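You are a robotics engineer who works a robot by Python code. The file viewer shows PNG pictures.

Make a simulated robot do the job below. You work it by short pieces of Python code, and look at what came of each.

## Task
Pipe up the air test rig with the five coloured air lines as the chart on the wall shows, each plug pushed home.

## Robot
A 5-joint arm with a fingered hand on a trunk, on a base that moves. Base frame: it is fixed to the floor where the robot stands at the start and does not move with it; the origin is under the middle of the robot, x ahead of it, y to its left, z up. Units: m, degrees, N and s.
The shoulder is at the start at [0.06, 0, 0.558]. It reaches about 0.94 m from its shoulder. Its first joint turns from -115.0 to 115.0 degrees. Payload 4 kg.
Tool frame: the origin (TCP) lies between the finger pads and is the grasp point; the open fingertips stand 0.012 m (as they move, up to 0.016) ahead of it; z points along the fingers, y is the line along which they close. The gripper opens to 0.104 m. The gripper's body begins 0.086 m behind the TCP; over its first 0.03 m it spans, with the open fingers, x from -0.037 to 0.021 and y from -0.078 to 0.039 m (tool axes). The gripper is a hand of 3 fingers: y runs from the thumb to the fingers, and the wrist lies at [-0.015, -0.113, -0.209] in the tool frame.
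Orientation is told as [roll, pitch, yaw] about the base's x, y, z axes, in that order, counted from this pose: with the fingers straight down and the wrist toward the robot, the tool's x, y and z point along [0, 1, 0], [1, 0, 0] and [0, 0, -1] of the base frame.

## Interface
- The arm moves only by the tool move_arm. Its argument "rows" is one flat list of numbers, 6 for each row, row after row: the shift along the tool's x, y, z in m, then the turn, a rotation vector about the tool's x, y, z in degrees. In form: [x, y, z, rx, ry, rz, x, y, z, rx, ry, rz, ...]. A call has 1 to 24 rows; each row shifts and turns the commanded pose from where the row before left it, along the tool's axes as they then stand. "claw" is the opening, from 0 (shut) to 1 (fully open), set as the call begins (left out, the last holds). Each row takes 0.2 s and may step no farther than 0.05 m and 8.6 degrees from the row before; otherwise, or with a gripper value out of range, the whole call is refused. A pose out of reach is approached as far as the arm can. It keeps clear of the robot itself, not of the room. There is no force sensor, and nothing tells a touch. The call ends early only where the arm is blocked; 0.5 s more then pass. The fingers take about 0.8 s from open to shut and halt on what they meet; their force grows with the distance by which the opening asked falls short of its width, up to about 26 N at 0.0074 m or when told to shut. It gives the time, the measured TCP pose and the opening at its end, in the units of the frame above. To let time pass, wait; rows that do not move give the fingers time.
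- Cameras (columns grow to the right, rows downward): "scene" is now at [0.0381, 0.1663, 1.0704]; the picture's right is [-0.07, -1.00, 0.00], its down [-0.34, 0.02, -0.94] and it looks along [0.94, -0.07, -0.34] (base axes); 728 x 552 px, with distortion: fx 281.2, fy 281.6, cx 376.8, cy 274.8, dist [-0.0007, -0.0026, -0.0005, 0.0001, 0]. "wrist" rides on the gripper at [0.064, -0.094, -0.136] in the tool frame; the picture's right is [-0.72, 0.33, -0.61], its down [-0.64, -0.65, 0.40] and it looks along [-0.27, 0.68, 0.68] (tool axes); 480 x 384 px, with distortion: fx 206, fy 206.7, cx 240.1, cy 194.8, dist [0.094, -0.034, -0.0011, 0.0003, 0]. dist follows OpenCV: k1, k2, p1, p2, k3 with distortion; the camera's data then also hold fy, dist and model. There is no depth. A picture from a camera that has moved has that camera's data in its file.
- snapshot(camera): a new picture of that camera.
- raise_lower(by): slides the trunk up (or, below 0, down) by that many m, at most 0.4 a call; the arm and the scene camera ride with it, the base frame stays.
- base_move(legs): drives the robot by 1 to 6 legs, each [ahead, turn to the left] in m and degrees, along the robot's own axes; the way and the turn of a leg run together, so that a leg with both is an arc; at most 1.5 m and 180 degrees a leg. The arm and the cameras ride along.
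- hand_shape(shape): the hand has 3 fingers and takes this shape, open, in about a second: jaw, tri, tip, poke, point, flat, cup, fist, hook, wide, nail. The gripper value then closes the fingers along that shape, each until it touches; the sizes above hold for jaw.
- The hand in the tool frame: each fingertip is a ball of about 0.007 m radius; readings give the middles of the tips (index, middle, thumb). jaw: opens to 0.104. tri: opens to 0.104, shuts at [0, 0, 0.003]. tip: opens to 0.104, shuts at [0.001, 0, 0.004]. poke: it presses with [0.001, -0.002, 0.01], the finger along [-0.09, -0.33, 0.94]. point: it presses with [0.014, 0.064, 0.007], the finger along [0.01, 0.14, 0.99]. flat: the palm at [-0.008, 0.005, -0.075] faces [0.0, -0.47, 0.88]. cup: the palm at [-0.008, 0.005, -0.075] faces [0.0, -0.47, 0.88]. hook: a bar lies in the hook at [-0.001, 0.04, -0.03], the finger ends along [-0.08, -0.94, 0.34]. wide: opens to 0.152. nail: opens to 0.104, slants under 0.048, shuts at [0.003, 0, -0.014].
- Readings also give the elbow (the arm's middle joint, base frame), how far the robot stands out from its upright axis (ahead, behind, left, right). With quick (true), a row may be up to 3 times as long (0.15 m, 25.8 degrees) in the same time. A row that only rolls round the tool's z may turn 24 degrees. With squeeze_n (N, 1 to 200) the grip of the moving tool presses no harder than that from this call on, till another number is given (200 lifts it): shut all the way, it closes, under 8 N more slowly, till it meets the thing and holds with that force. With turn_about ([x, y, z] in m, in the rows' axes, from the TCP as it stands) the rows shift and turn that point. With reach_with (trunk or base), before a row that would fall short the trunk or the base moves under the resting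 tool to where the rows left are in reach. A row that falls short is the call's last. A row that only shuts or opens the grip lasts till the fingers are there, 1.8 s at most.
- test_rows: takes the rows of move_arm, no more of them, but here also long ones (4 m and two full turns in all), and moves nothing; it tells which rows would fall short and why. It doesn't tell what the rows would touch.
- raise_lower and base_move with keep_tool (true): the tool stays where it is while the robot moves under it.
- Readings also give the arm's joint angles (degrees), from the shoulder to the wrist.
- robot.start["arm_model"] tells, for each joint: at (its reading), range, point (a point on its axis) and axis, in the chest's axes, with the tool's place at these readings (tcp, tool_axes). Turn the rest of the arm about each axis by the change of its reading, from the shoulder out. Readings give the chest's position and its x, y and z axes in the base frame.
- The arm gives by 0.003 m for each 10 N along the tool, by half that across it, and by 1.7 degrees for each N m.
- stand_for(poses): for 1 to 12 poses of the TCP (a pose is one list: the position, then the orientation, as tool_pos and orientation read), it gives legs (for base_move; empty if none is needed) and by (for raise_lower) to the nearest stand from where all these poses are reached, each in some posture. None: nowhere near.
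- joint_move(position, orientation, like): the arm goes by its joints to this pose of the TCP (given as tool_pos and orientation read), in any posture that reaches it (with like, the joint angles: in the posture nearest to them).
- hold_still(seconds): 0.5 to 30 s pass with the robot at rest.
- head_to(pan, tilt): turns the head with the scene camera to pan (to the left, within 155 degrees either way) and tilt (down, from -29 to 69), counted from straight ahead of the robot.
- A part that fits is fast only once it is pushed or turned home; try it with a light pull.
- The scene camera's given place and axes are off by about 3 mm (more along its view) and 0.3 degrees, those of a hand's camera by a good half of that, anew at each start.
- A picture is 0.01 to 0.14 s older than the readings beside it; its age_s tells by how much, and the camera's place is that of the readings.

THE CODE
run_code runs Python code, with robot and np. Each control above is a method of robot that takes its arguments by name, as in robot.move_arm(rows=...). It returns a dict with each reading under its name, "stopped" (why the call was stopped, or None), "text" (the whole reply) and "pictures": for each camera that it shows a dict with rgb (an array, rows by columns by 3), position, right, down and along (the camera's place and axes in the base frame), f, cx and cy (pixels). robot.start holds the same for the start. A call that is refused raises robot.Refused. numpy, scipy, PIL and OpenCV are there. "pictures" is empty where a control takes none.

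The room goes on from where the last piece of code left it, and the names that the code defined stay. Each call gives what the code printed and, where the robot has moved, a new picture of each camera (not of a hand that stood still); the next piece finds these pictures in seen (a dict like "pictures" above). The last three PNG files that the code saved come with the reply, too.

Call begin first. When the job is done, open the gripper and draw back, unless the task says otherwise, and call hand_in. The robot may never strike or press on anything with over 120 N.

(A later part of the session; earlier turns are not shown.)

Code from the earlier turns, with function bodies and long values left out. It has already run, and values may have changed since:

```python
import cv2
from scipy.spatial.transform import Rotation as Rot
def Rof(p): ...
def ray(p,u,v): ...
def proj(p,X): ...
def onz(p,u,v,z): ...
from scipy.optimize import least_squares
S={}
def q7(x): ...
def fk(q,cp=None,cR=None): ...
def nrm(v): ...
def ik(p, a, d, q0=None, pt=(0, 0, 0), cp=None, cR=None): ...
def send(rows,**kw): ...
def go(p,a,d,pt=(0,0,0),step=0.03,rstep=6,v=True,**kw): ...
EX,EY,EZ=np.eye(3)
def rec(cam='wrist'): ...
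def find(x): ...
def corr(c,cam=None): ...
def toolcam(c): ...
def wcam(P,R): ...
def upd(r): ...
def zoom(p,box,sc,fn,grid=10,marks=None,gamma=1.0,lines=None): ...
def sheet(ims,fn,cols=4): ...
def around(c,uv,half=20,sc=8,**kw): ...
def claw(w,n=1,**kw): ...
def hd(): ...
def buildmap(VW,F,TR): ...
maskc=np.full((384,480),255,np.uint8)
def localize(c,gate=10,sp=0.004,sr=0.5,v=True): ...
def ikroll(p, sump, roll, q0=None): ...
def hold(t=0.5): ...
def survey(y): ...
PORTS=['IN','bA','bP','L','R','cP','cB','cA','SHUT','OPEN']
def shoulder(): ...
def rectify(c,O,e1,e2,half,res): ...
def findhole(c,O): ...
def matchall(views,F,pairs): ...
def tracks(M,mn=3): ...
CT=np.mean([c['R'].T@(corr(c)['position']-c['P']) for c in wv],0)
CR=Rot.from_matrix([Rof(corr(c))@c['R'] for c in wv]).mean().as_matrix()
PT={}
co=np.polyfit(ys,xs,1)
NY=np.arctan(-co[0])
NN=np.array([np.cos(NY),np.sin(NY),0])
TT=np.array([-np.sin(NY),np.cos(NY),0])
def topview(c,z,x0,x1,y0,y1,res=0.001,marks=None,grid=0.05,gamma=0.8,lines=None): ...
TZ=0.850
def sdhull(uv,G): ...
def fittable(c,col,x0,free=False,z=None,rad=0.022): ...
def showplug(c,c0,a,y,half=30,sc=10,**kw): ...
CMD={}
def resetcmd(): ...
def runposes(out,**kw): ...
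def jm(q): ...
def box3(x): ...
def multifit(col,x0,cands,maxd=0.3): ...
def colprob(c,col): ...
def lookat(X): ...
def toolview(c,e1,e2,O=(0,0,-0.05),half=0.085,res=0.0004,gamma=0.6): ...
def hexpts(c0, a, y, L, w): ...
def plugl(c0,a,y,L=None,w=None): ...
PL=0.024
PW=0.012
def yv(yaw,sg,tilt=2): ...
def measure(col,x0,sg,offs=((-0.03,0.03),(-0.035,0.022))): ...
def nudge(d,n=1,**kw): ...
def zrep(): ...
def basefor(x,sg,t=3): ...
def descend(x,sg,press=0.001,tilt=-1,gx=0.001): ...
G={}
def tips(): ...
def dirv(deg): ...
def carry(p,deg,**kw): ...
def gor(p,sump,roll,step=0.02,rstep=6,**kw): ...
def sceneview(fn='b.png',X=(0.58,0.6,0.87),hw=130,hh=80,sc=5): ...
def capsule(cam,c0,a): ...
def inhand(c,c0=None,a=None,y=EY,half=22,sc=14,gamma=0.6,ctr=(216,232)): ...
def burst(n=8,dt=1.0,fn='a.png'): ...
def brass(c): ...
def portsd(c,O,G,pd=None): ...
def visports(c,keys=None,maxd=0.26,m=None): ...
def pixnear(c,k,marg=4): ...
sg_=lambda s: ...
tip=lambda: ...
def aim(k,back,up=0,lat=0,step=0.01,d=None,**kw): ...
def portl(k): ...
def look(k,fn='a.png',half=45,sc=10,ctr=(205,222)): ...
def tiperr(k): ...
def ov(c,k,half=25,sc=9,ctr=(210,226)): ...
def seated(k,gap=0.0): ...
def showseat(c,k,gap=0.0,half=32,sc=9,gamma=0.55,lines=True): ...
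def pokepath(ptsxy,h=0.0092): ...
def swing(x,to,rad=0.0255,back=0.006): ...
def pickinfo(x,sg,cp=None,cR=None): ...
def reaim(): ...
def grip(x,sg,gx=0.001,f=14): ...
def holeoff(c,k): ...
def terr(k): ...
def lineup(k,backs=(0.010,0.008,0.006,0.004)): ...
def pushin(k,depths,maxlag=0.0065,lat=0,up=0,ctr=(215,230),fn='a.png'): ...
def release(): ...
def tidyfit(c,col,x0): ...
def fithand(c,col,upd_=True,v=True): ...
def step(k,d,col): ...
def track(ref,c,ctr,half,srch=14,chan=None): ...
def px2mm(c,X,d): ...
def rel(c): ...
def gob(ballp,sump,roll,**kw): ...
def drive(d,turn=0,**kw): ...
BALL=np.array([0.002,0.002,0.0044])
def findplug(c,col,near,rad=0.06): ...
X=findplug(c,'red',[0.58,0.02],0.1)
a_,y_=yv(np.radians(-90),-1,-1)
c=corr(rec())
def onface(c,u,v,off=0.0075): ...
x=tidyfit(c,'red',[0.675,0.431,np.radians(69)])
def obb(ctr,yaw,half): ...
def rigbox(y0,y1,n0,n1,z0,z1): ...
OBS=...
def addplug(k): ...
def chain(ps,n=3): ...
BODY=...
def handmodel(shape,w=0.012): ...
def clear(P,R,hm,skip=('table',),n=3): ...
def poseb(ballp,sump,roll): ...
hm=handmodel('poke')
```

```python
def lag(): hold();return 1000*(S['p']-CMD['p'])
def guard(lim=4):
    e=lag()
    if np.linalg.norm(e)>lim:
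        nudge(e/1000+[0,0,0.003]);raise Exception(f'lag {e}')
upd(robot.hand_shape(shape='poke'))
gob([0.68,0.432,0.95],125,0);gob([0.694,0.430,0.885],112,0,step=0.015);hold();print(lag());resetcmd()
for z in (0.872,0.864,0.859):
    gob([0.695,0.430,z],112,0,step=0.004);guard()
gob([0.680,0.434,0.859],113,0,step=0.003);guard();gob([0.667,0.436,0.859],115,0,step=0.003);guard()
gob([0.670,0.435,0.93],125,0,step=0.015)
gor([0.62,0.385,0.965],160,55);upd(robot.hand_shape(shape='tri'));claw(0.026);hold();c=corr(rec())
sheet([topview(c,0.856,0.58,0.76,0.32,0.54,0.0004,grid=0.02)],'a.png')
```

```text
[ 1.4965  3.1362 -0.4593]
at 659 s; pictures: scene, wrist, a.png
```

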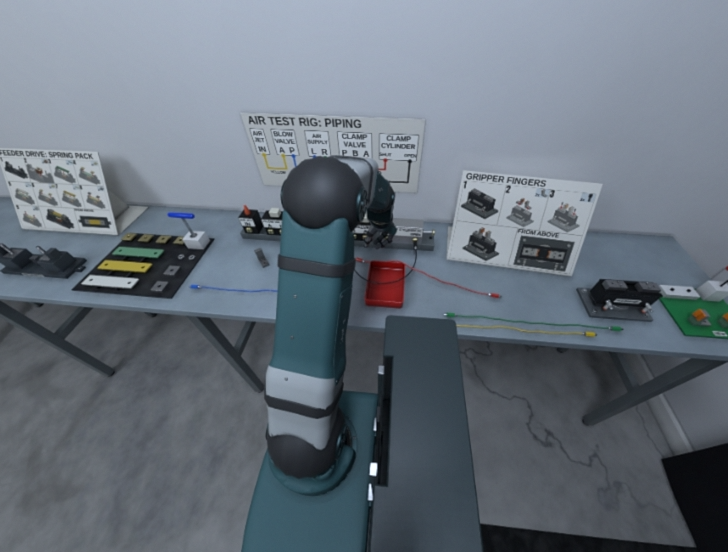

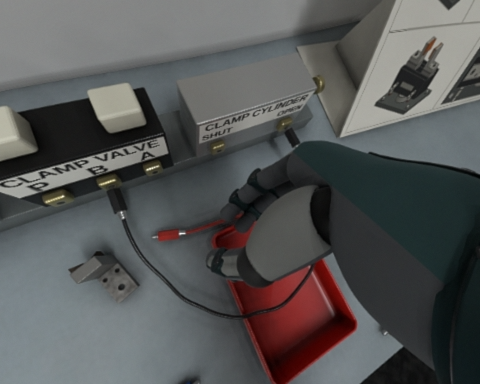

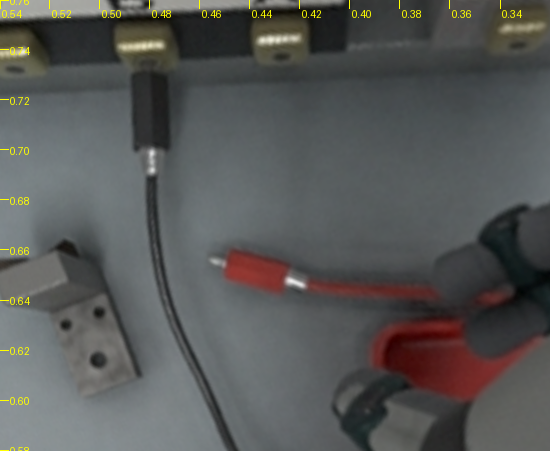

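```python
def drive(d,turn=0,**kw):
    r=upd(robot.base_move(legs=[[float(d),float(turn)]],**kw));hold();resetcmd()
    q,e=ikroll(S['p'],S['q'][1]+S['q'][3]+S['q'][5],S['q'][6]);jm(q);return r
x=tidyfit(c,'red',[0.651,0.437,np.radians(76)]);x[2]+=np.radians(3);d,inf=basefor(x,1);print(d,inf)
gor([0.62,0.39,0.97],150,10);drive(d);print(shoulder(),hd())
x=measure('red',x,1,offs=((-0.02,0.055),(-0.015,0.05)));x[2]+=np.radians(2);q,e,t=pickinfo(x,1);print(t,clear(*fk(q)[:2],handmodel('tri',0.026)))
a_,y_=yv(x[2],1,-1);go([x[0],x[1],TZ+0.055],EY,y_,(0,0,0.005))
grip(x,1,gx=0.0003)
```

```text
red [0.6514 0.4374] 76.1
0.10096953869132262 (array([100.3974,  40.8663,   0.    , 100.8462,   0.    ,   1.7882,   4.8351]), 1.7620419017000314e-16, np.float64(2.9999999908649033))
[0.0413 0.4913 1.0972] 93.36510219270988
fit [0.6522 0.4377] 72.1 read err [ 0.3 -1.5  0.7]
fit [0.6544 0.4359] 72.2 read err [ 0.9 -2.3  0.6]
6.514509798354291 [('portcA', 14.4), ('plugcB', 21.1), ('blocks', 21.4)]
go err mm [-0.8795 -1.2375 -1.1674] deg 0.32 q [100.8  35.5 101.1   6.5  10.8] open 0.0245
err [-0.3 -2.9 -0. ]
at [-0.1 -0.8  1. ] tips z [8.9, 7.5, 8.4]
plug in tool [ 0.0009 -0.0001  0.006 ] [ 0.9938 -0.0009  0.1115]
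open 0.0059 [[9.4, 9.6, 3.7], [-8.5, 11.9, 3.0], [-0.7, -12.4, 4.0]]
at 677 s; pictures: scene, wrist, a.png, b.png
```

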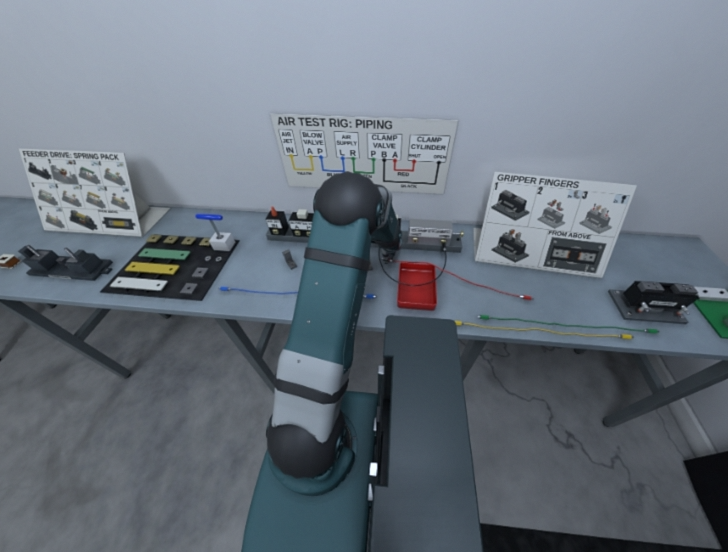

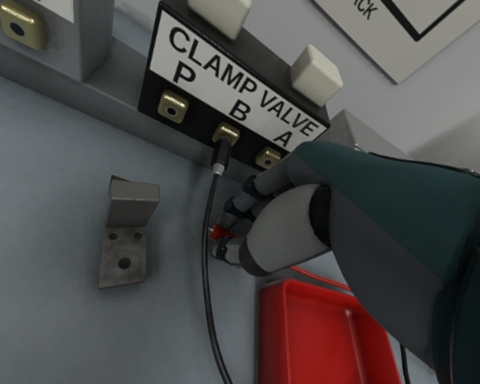

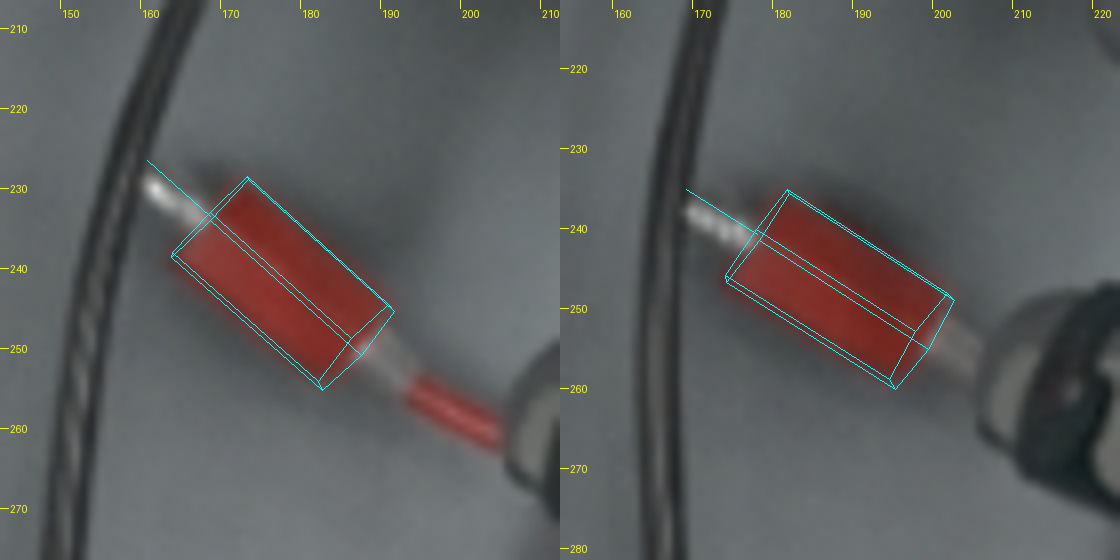

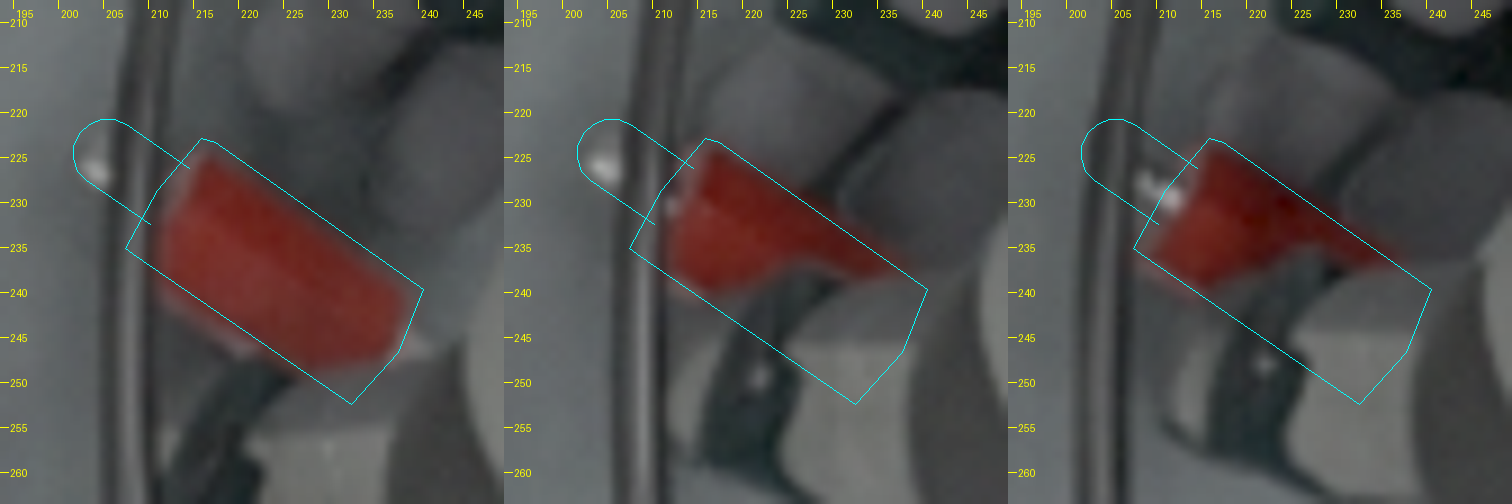

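```python
gor([0.648,0.428,0.895],144,11,step=0.008);gor([0.64,0.425,0.96],155,25)
gor([0.645,0.425,0.965],175,80)
def fithand(c,col,upd_=True,v=True):
    t=toolcam(c);f=colprob(c,col);U,V=np.meshgrid(np.arange(195,240),np.arange(212,246));Gp=np.c_[U.ravel(),V.ravel()]
    Gp=Gp[(Gp[:,1]<=234)|((Gp[:,0]<=212)&(Gp[:,1]<=240))|((Gp[:,0]<=208))]
    ff=f[Gp[:,1],Gp[:,0]];ff=np.clip(ff/max(0.25,np.percentile(ff[ff>0.15],35)),0,1)
    c0,a0=G['c'].copy(),G['a'].copy();vw=nrm(c0-CT);lat=nrm(np.cross(vw,a0));sgn=np.sign(a0[0])
    def mdl(x): return c0+a0*x[0]+lat*x[1],nrm(a0+lat*x[2])
    def res(x):
        cc,aa=mdl(x);body=sg_(sdhull(proj(t,hexpts(cc,aa,EY,PL,0.0125)),Gp))
        nose=sg_(sdhull(proj(t,hexpts(cc+aa*sgn*(PL/2+0.004),aa,EY,0.008,0.006 if sgn>0 else 0.0075)),Gp))
        return np.r_[body*(1-nose)-ff,x[2]/0.07]
    x=least_squares(res,[0,0,0],x_scale=[.001,.001,.05]).x;cc,aa=mdl(x)
    if v: print('in hand: along %.1f lat %.1f turn %.1f'%(1000*x[0],1000*x[1],np.degrees(x[2])),cc,aa)
    if upd_: G['c'],G['a']=cc,aa
    return x
hold();fithand(rec(),'red')
aim('cA',0.03,0.05,step=0.015);aim('cA',0.012,0.012);hold();c=corr(rec());fithand(c,'red');tips()
lineup('cA');c=S['c'];fithand(c,'red',False)
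sheet([inhand(c,G['c'],G['a']),ov(c,'cA',half=28,sc=11,ctr=(205,226))],'a.png')
```

```text
in hand: along 0.4 lat -0.1 turn -2.9 [ 0.0014 -0.0002  0.0062] [ 0.9894 -0.0442  0.138 ]
go err mm [-0.6909  1.5214 -0.3259] deg 0.15 q [103.5  42.7  73.9  58.2  83.9] open 0.0058
go err mm [ 0.3401 -0.0298  1.7164] deg 0.08 q [103.1  48.9  69.2  56.7  84.3] open 0.0057
in hand: along -0.6 lat 0.2 turn -0.6 [ 0.0008 -0.      0.006 ] [ 0.9882 -0.0538  0.1437]
open 0.0057 [[9.4, 9.6, 3.7], [-8.5, 11.9, 3.0], [1.2, -12.5, 2.6]]
bias [[1.0, 0.2, 0.0], [-0.0, 0.5, 0.1], [-0.1, 0.0, 0.1], [-0.2, -0.6, -0.1]] [0.2 0.  0. ]
in hand: along -0.2 lat 0.0 turn -0.3 [ 0.0007 -0.      0.006 ] [ 0.9875 -0.0585  0.1464]
at 695 s; pictures: scene, wrist, a.png
```

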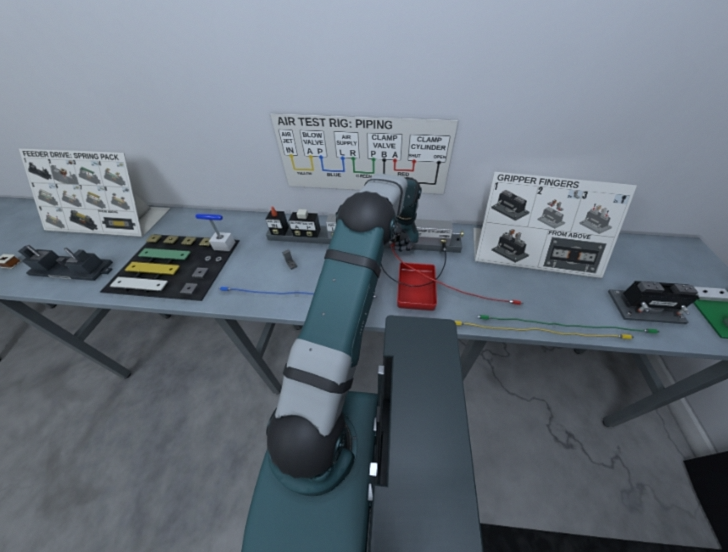

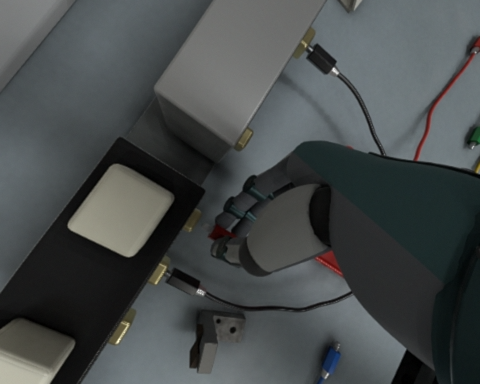

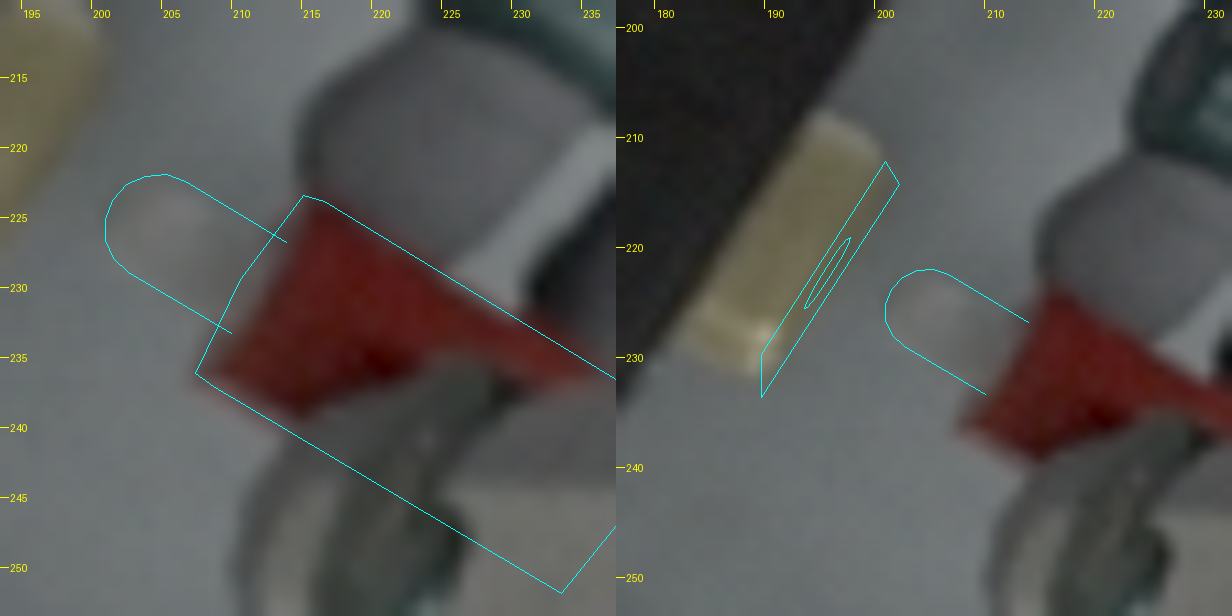

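```python
def pushin(k,depths,col=None,maxlag=0.0065,lat=0,up=0,ctr=(214,230),fn='a.png'):
    b=G['b'];cs=[]
    for d in depths:
        aim(k,-d+b[0],up-b[2],lat-b[1],step=0.0015,v=False);m,cm=terr(k);cs.append(S['c']);s_=''
        if col:
            x=fithand(S['c'],col,False,False);s_='slip %.1f lat %.1f turn %.1f => nose %.1f'%(1000*x[0],1000*x[1],np.degrees(x[2]),1000*(m[0]+x[0]))
        print('want %.1f'%(1000*d),'got',(1000*m).round(1),'lag %.1f'%(1000*(d-m[0])),s_,'open',S['r']['opening'])
        if d-m[0]>maxlag: break
        if col and abs(x[2])>np.radians(9): print('turning');break
    H=hexpts(G['c'],G['a'],EY,PL,PW)
    sheet([around(c,ctr,22,7,gamma=0.55,lines=[proj(toolcam(c),H[[0,1,2,3,4,5,0]] if G['a'][0]>0 else H[[6,7,8,9,10,11,6]])]) for c in cs],fn,6)
send([[0]*6],squeeze_n=18)
pushin('cA',[0.0,0.003,0.0055,0.008,0.010,0.012],'red',lat=-0.0007)
```

```text
want 0.0 got [ 0.6 -1.6  0.8] lag -0.6 slip -0.3 lat 0.2 turn -0.3 => nose 0.3 open 0.0064
want 3.0 got [ 2.7 -1.3  0.1] lag 0.3 slip -1.5 lat -0.6 turn -2.4 => nose 1.2 open 0.0063
want 5.5 got [ 4.3 -2.1  0.6] lag 1.2 slip -1.9 lat -0.7 turn -3.2 => nose 2.5 open 0.0063
want 8.0 got [ 5.2 -3.4  0.1] lag 2.8 slip -2.8 lat -0.6 turn -4.9 => nose 2.4 open 0.0063
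want 10.0 got [ 5.5 -2.3 -0.2] lag 4.5 slip -3.4 lat -0.9 turn -4.0 => nose 2.1 open 0.0054
want 12.0 got [ 8.1 -1.6  0.6] lag 3.9 slip -3.4 lat -0.8 turn -2.5 => nose 4.6 open 0.0055
at 709 s; pictures: scene, wrist, a.png
```

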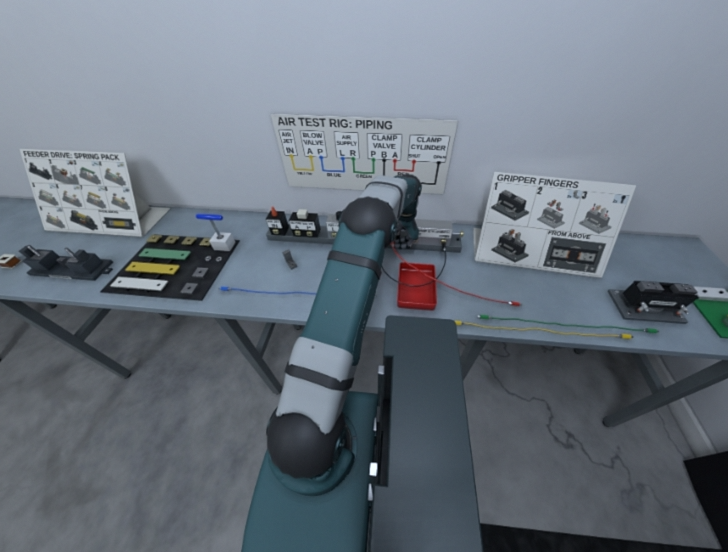

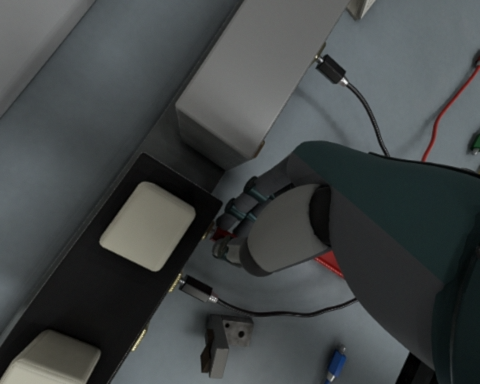

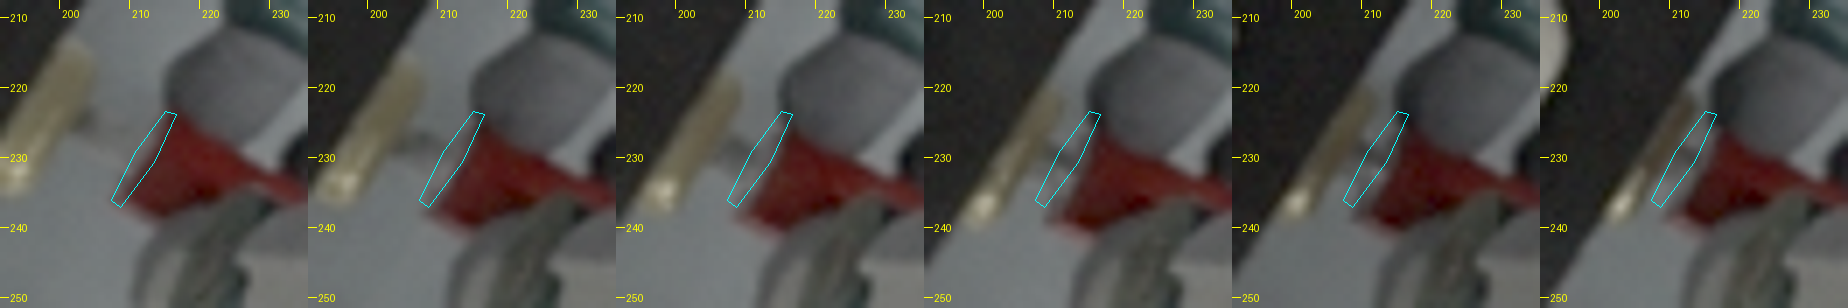

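```python
pushin('cA',[0.0135,0.015],'red',lat=-0.0012,maxlag=0.0075)
def pulltest(k,col,d0,lat=0,n=3,fn='b.png'):
    b=G['b'];aim(k,-d0+b[0],-b[2],lat-b[1],step=0.002,v=False);send([[0]*6],squeeze_n=14)
    pushin(k,[d0-0.0025*(i+1) for i in range(n)],col,lat=lat,fn=fn)
pulltest('cA','red',0.009,lat=-0.0012)
```

```text
want 13.5 got [10.  -1.9  1.2] lag 3.5 slip -2.8 lat -1.4 turn -3.7 => nose 7.2 open 0.0054
want 15.0 got [11.  -2.3  1.2] lag 4.0 slip -3.2 lat -1.5 turn -3.5 => nose 7.8 open 0.0054
want 6.5 got [ 8.5 -1.4  1.2] lag -2.0 slip 0.5 lat -1.8 turn 1.0 => nose 9.0 open 0.0052
want 4.0 got [ 6.9 -1.2  0.5] lag -2.9 slip 1.1 lat -1.6 turn 1.7 => nose 8.1 open 0.006
want 1.5 got [ 5.2 -2.   0.9] lag -3.7 slip 1.6 lat -2.3 turn 2.3 => nose 6.8 open 0.0058
at 719 s; pictures: scene, wrist, a.png, b.png
```

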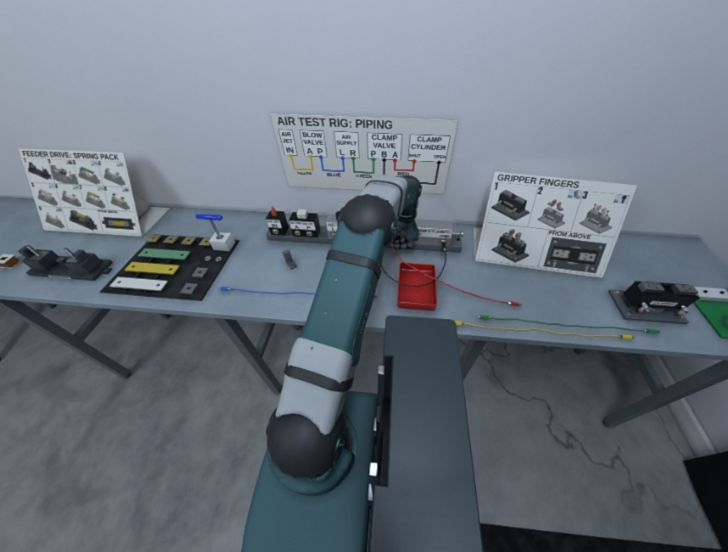

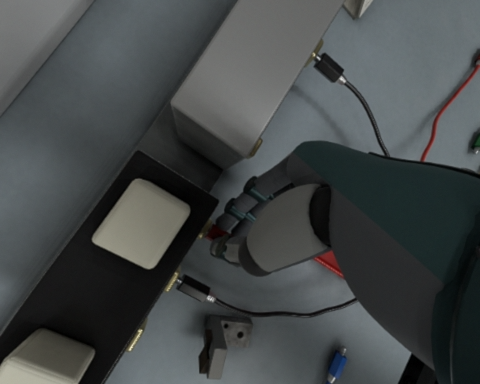

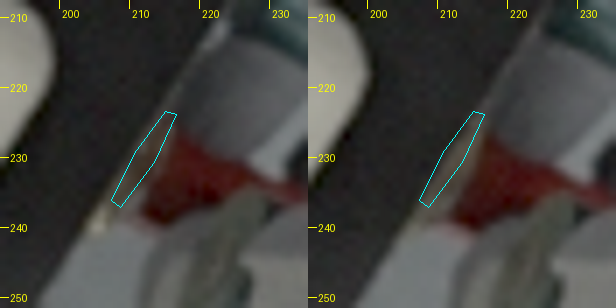

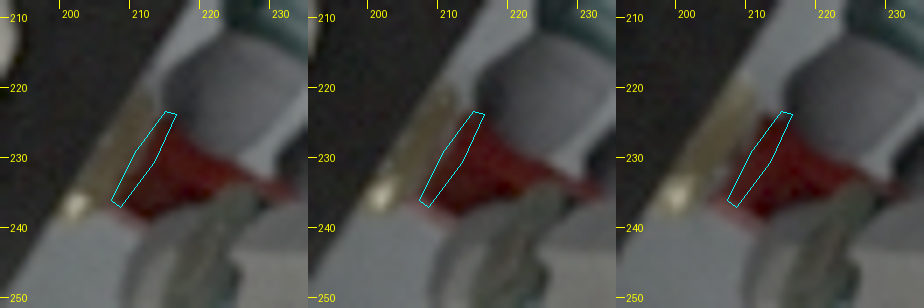

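```python
b=G['b']
def at(k,d,lat=0,up=0,**kw): b=G['b'];return aim(k,-d+b[0],up-b[2],lat-b[1],step=kw.pop('step',0.0015),v=False,**kw)
at('cA',0.007,-0.0015);hold();claw(0.022);hold();c1=corr(rec())
at('cA',-0.002,-0.0015,step=0.003);hold();c2=corr(rec())
sheet([ov(c,'cA',half=28,sc=11,ctr=(214,232)) for c in(c1,c2)]+[showseat(c2,'cA',0.002,half=28,sc=11)],'a.png')
```

```text
at 723 s; pictures: scene, wrist, a.png
```

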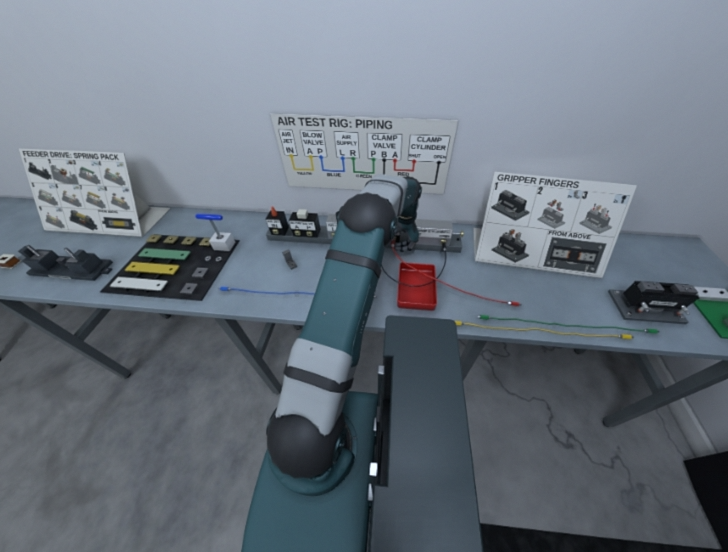

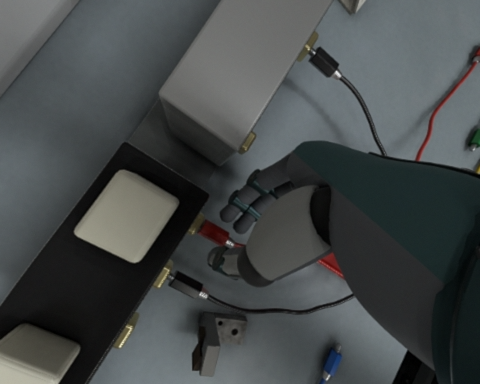

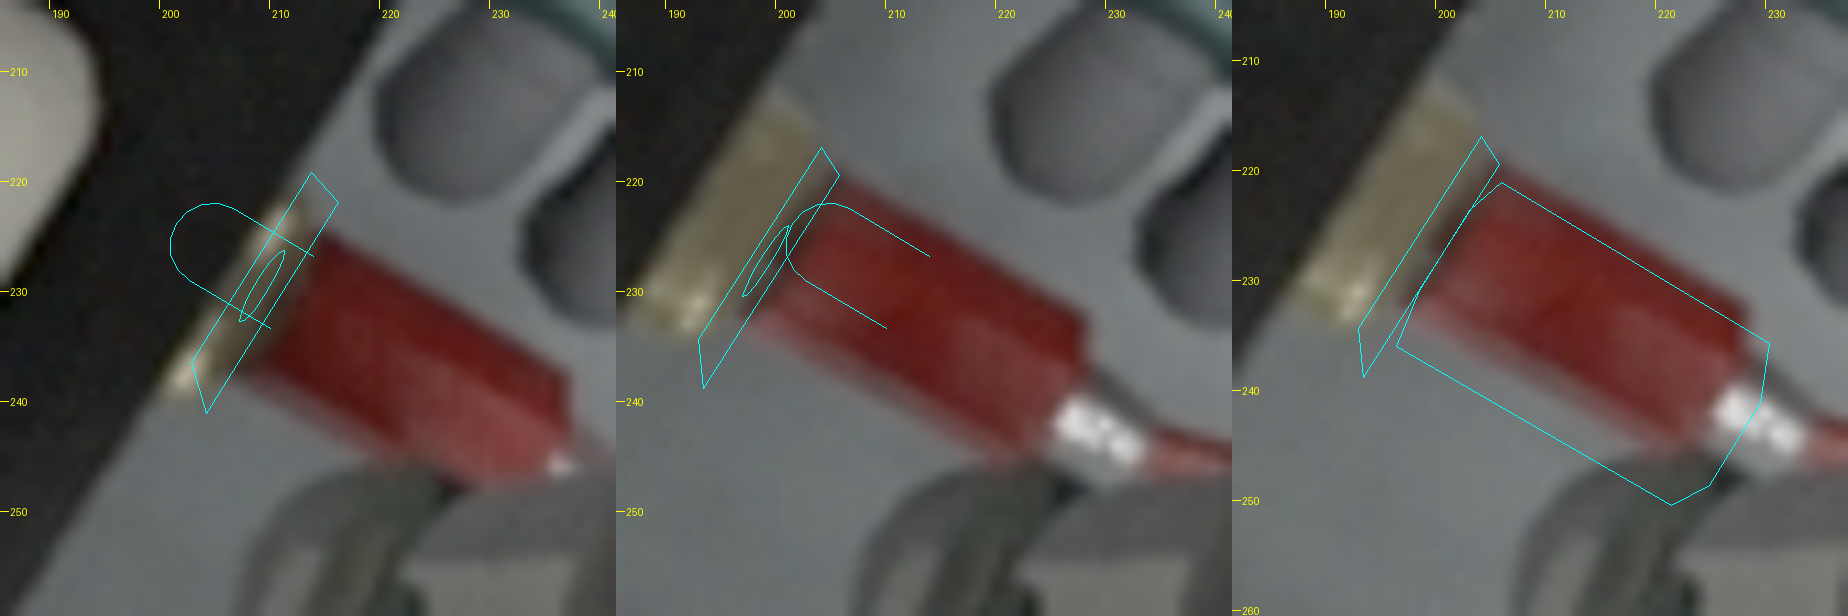

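```python
def fitport(c,keys,v=True):
    f=brass(c);D=[]
    for k in keys:
        Gp=pixnear(c,k,5);e0,e1=proj(c,[PT[k]+NN*0.0075+EZ*0.052+TT*s_*0.01 for s_ in(1,-1)]);nn=nrm([e1[1]-e0[1],e0[0]-e1[0]]);nn*=np.sign((proj(c,PT[k]-NN*0.05)-e0)@nn)
        r0,r1=proj(c,[PT[k]+NN*0.0055+EZ*0.0085+TT*s_*0.01 for s_ in(1,-1)])
        Gp=Gp[((Gp-e0)@nn>2)&((Gp-r0)@nn>0)&(maskc[Gp[:,1],Gp[:,0]]>0)]
        if len(Gp)>40: D.append((k,Gp,f[Gp[:,1],Gp[:,0]]))
    if not D: return None
    x=least_squares(lambda x:np.concatenate([sg_(portsd(c,PT[k]+NN*x[0]+TT*x[1],Gp,[0.0088,0.008,0.002]))-ff for k,Gp,ff in D]),[0,0],x_scale=0.001).x
    if v: print('port seen at in/left',(1000*x).round(1),[d[0] for d in D])
    return x
for k in('cP','cB','cA','SHUT'): fitport(c2,[k])
PIN=np.array([0.001,-0.0005,0.0035])
def pinaxis(t,sg): return np.array([sg*np.cos(np.radians(t)),0,np.sin(np.radians(t))])
def pin(k,dist,t=20,sg=1,lat=0,up=0,step=0.012,**kw): return go(PT[k]-NN*dist+TT*lat+EZ*up,pinaxis(t,sg),NN,PIN,step=step,v=False,**kw)
nudge(CMD['R']@np.array([0,0,-0.03])-NN*0.004,4)
pin('cA',0.07,up=0.09,lat=-0.02);upd(robot.hand_shape(shape='tip'));claw(0.022,squeeze_n=200)
pin('cA',0.034,up=0.024,lat=-0.018);hold();c=corr(rec());print(lag())
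for k in('cP','cB','cA','SHUT'): fitport(c,[k])
sheet([showseat(c,'cA',0.002,half=34,sc=10),showseat(c,'cB',0.005,half=34,sc=10)],'a.png')
```

```text
port seen at in/left [1.7 2.6] ['cP']
port seen at in/left [ 1.7 -0.6] ['cB']
port seen at in/left [-0.5 -5.6] ['cA']
port seen at in/left [6.1 4.9] ['SHUT']
[-1.8842  0.1979 -1.6304]
port seen at in/left [-0.2 -0.1] ['cP']
port seen at in/left [-0.1 -0. ] ['cB']
port seen at in/left [-3.6 -0.7] ['cA']
port seen at in/left [ 0.5 -1.8] ['SHUT']
at 732 s; pictures: scene, wrist, a.png
```

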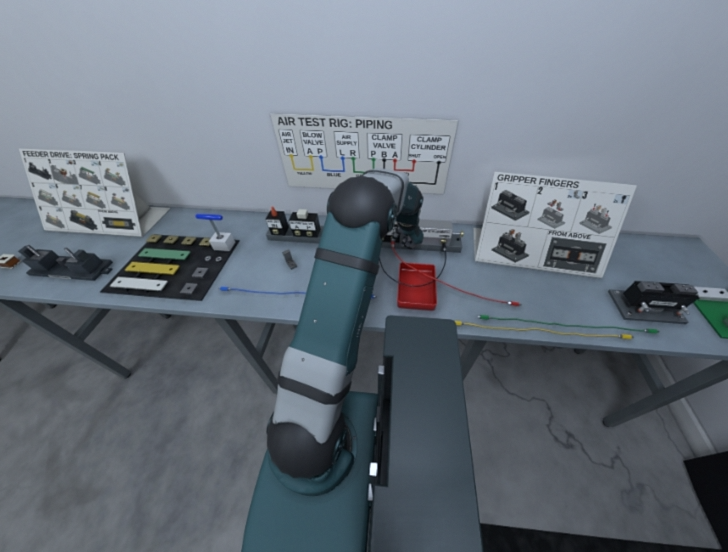

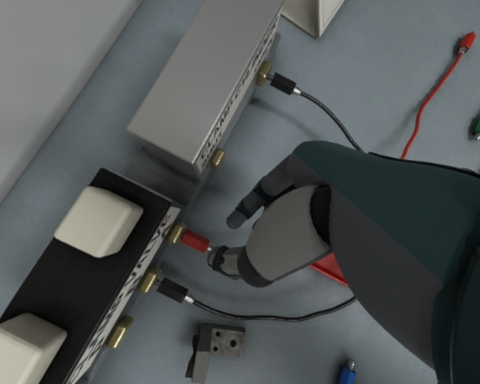

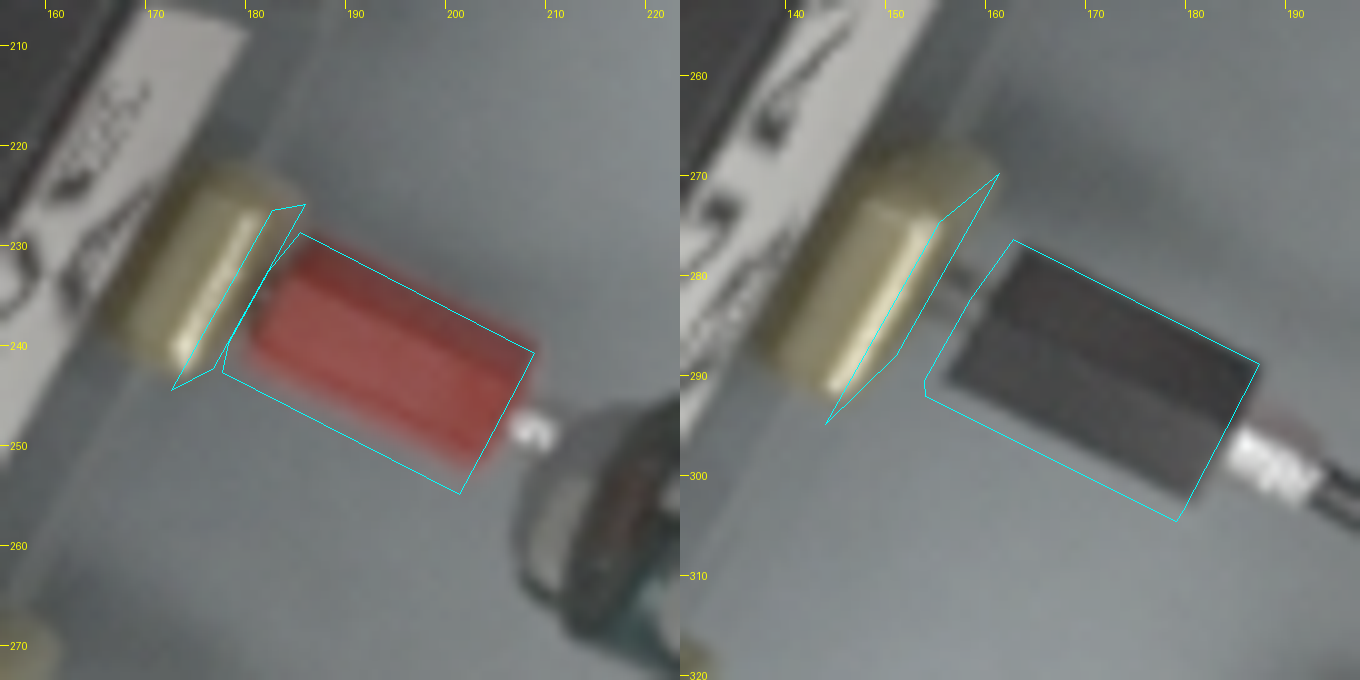

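```python
def brass(c):
    a=c['rgb'].astype(float);r,g,b=a[...,0],a[...,1],a[...,2]
    return np.clip((g-b-2-np.clip(r-g-8,0,None))/12,0,1)
def perr(k):
    hold();c=corr(rec());S['c']=c;e1=S['p']+S['R']@PIN-PT[k];e2=c['position']+Rof(c).T@CR@(PIN-CT)-PT[k];e3=CMD['p']+CMD['R']@PIN-PT[k]
    f=lambda e:np.array([e@NN,e@TT,e[2]]);return (f(e1)+f(e2))/2,f(e3)
def pinapproach(k,dist,t=20,sg=1,lat=0,up=0):
    es=[];b=np.zeros(3)
    for f in (0.02,0.012,0.005,0.0):
        pin(k,dist+b[0],t,sg,lat-b[1]-sg*f*0.62,up-b[2]+f*0.78,step=0.006);m,cm=perr(k);es.append(m-cm);b=np.mean(es,0)
    print('bias',(1000*np.array(es)).round(1).tolist());G['pb']=b
def pinpush(k,dists,t=20,sg=1,lat=0,up=0,maxlag=0.007,fn='a.png'):
    b=G['pb'];cs=[]
    for d in dists:
        pin(k,d+b[0],t,sg,lat-b[1],up-b[2],step=0.0015);m,cm=perr(k);cs.append(S['c'])
        print('want %.1f'%(-1000*d),'got',(1000*m).round(1),'lag %.1f'%(1000*(-d-m[0])),end=' ');tips()
        if -d-m[0]>maxlag: break
    sheet([around(c,(210,230),30,6,gamma=0.55) for c in cs],fn,5)
pinapproach('cA',0.034,lat=-0.001);c1=S['c']
claw(0,squeeze_n=16);hold();tips();c2=rec()
sheet([around(c,(215,232),32,9,gamma=0.55) for c in(c1,c2)],'b.png')
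pinpush('cA',[0.032,0.030,0.028,0.026,0.024],lat=-0.001,maxlag=0.006)
```

```text
bias [[-0.3, 0.5, 0.3], [-0.2, 1.2, -0.5], [-1.9, 0.8, -0.7], [-0.6, 1.3, -0.9]]
open 0.0 [[0.4, 3.5, 4.4], [-8.9, -3.7, -54.0], [-0.2, -10.8, 2.8]]
want -32.0 got [-34.3  -1.6  -1. ] lag 2.3 open 0.0 [[1.3, 4.1, 4.0], [-8.8, -4.1, -53.5], [0.5, -11.3, 3.9]]
want -30.0 got [-33.1  -2.1  -0.7] lag 3.1 open 0.0 [[1.3, 4.1, 4.0], [-8.8, -4.1, -53.5], [-1.1, -11.1, 3.7]]
want -28.0 got [-31.1  -2.5  -1. ] lag 3.1 open 0.0 [[1.3, 4.1, 4.0], [-8.8, -4.1, -53.5], [-1.9, -10.4, 3.0]]
want -26.0 got [-30.7  -2.8  -0.9] lag 4.7 open 0.0 [[1.3, 4.1, 4.0], [-8.8, -4.1, -53.5], [-3.0, -10.4, 1.8]]
want -24.0 got [-30.5  -2.5  -0.8] lag 6.5 open 0.0 [[1.3, 4.1, 4.0], [-8.8, -4.1, -53.5], [-3.0, -10.4, 1.8]]
at 748 s; pictures: scene, wrist, b.png, a.png
```

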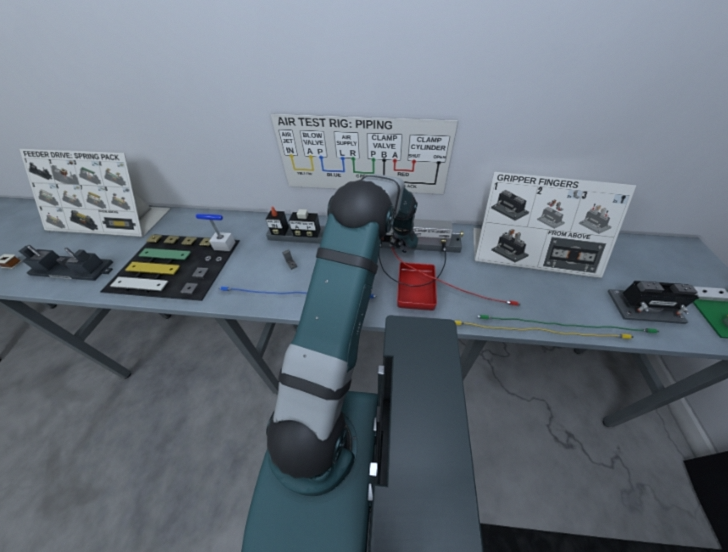

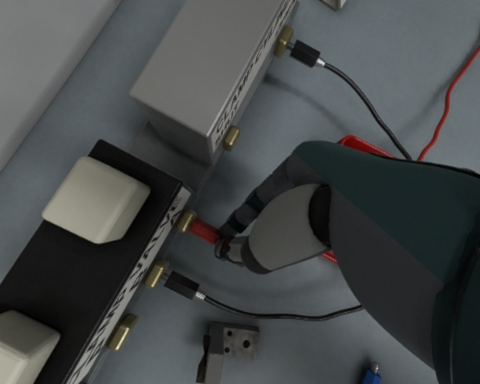

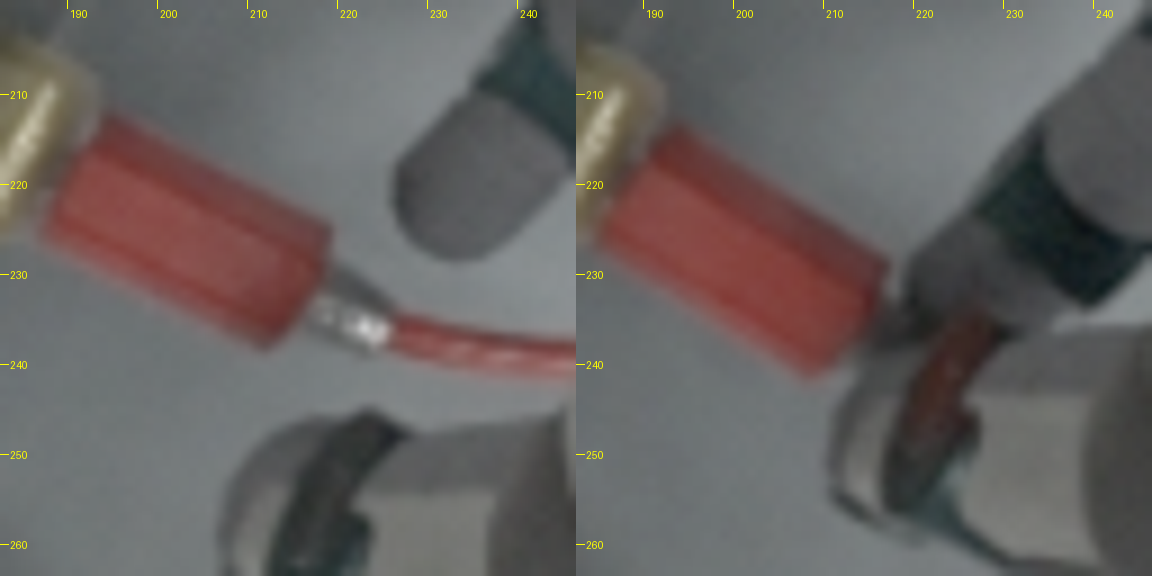

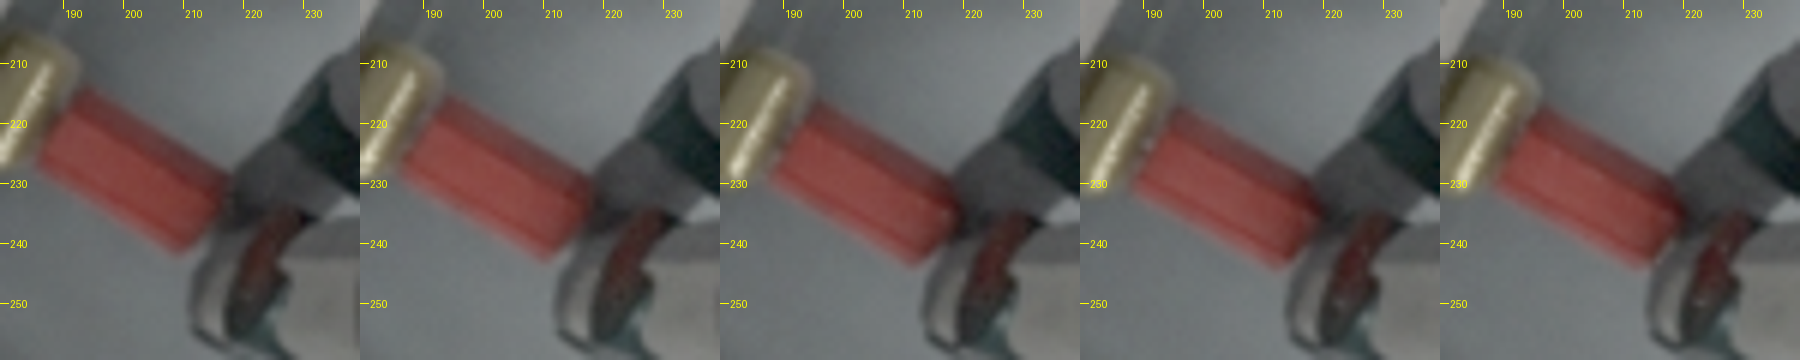

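```python
def wiggle(k,d,seq,t=20,sg=1,fn='a.png',ctr=(203,226)):
    b=G['pb'];cs=[]
    for la,u in seq:
        pin(k,d+b[0],t,sg,la-b[1],u-b[2],step=0.001);m,cm=perr(k);cs.append(S['c'])
        print('lat/up',1000*la,1000*u,'got',(1000*m).round(1),'lag %.1f'%(1000*(-d-m[0])))
    sheet([around(c,ctr,24,9,gamma=0.55) for c in cs],fn,4)
wiggle('cA',0.0255,[(-0.003,0),(-0.005,0),(-0.003,0.002),(-0.003,0.004),(-0.003,0),(-0.003,-0.002),(-0.001,0),(-0.003,0.001)])
```

```text
lat/up -3.0 0 got [-29.8  -4.7  -0.9] lag 4.3
lat/up -5.0 0 got [-29.5  -6.   -1.1] lag 4.0
lat/up -3.0 2.0 got [-30.5  -5.2   0.7] lag 5.0
lat/up -3.0 4.0 got [-25.7  -4.2   4.3] lag 0.2
lat/up -3.0 0 got [-25.3  -5.6   2.4] lag -0.2
lat/up -3.0 -2.0 got [-26.1  -5.7   1.8] lag 0.6
lat/up -1.0 0 got [-26.2  -4.6   2.6] lag 0.7
lat/up -3.0 1.0 got [-26.   -5.    2.6] lag 0.5
at 763 s; pictures: scene, wrist, a.png
```

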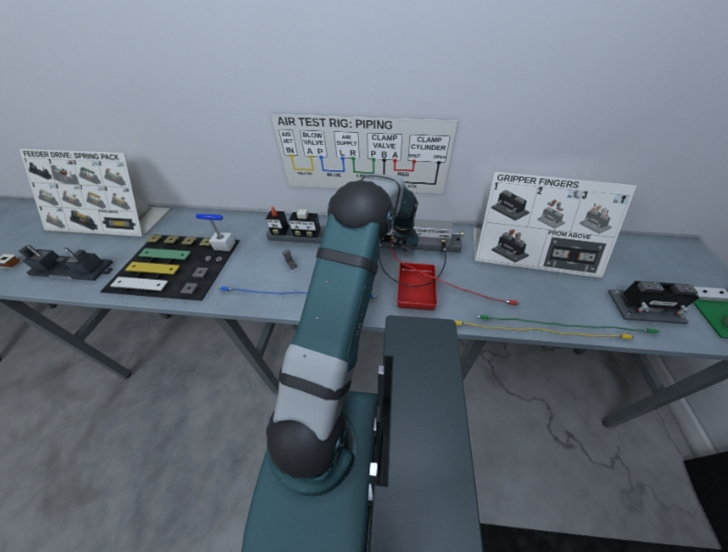

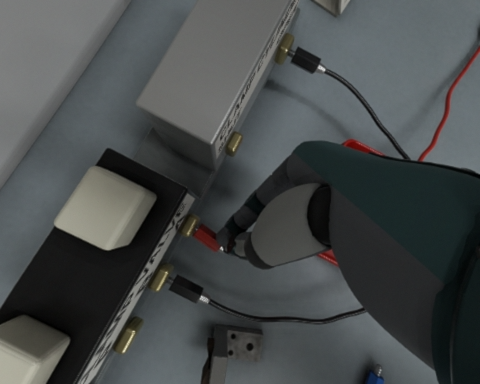

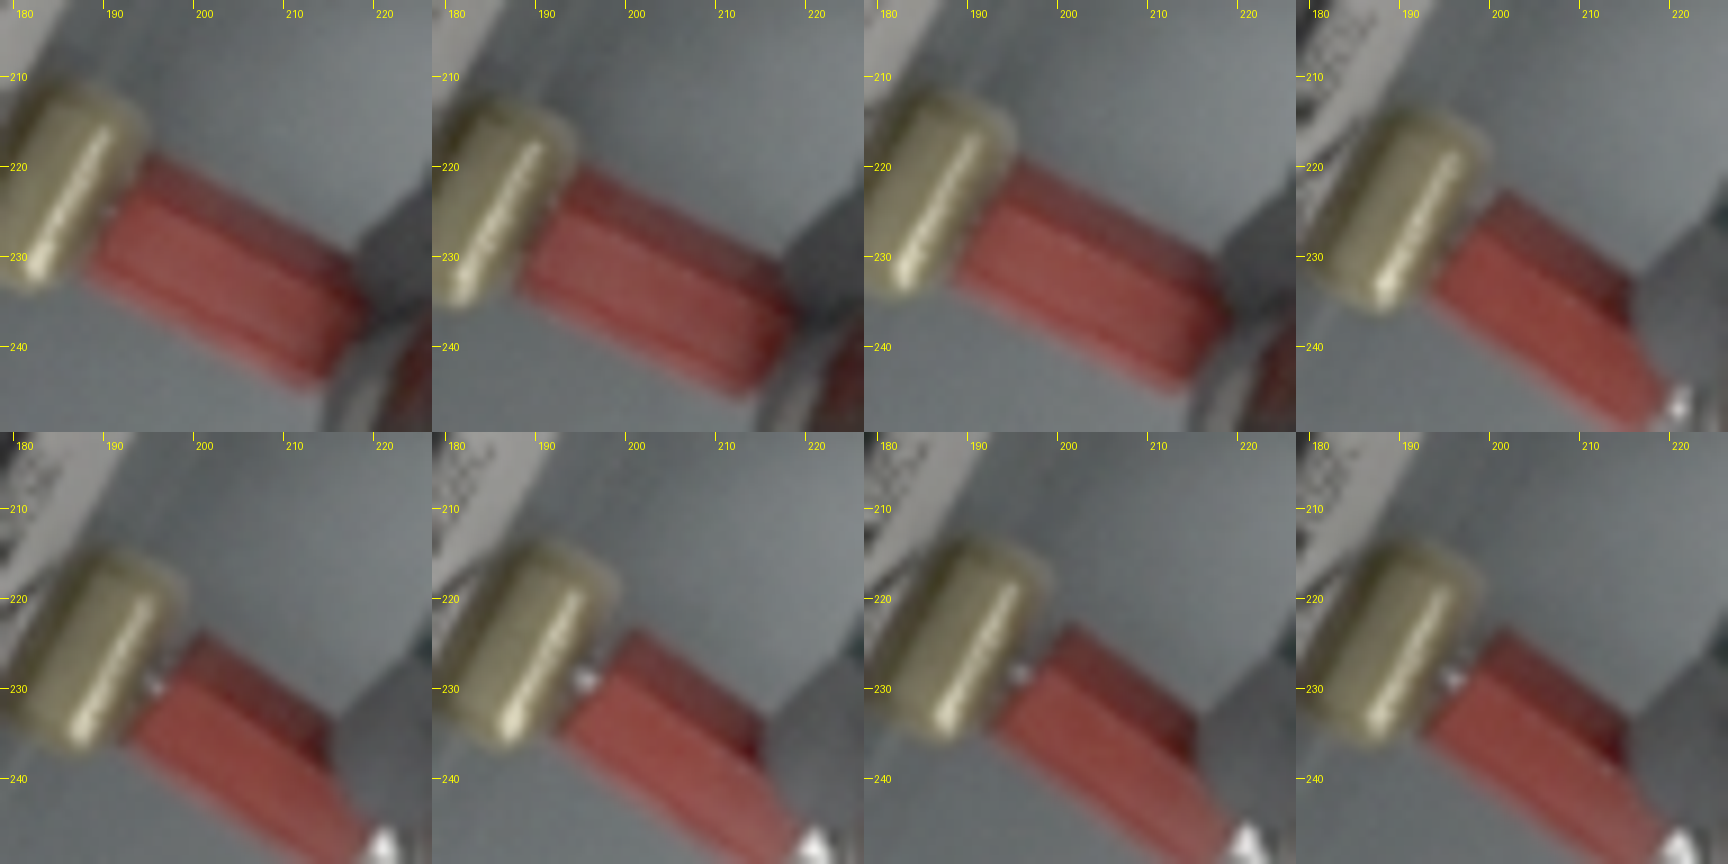

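```python
nudge(EZ*0.012-NN*0.002,4);claw(0.022);nudge(CMD['R']@np.array([0,0,-0.025]),3)
def inspect(k,poses=((-0.075,-0.045,0.045,150,30),(-0.05,-0.045,0.04,172,85))):
    V=[]
    for dx,dy,dz,sp,ro in poses:
        gor(PT[k]+[dx,dy,dz],sp,ro);hold();V.append(corr(rec()))
    return V
V=inspect('cA')
sheet([showseat(c,'cA',lines=False) for c in V]+[showseat(c,'cA',0.002) for c in V],'a.png',2)
```

```text
at 773 s; pictures: scene, wrist, a.png
```

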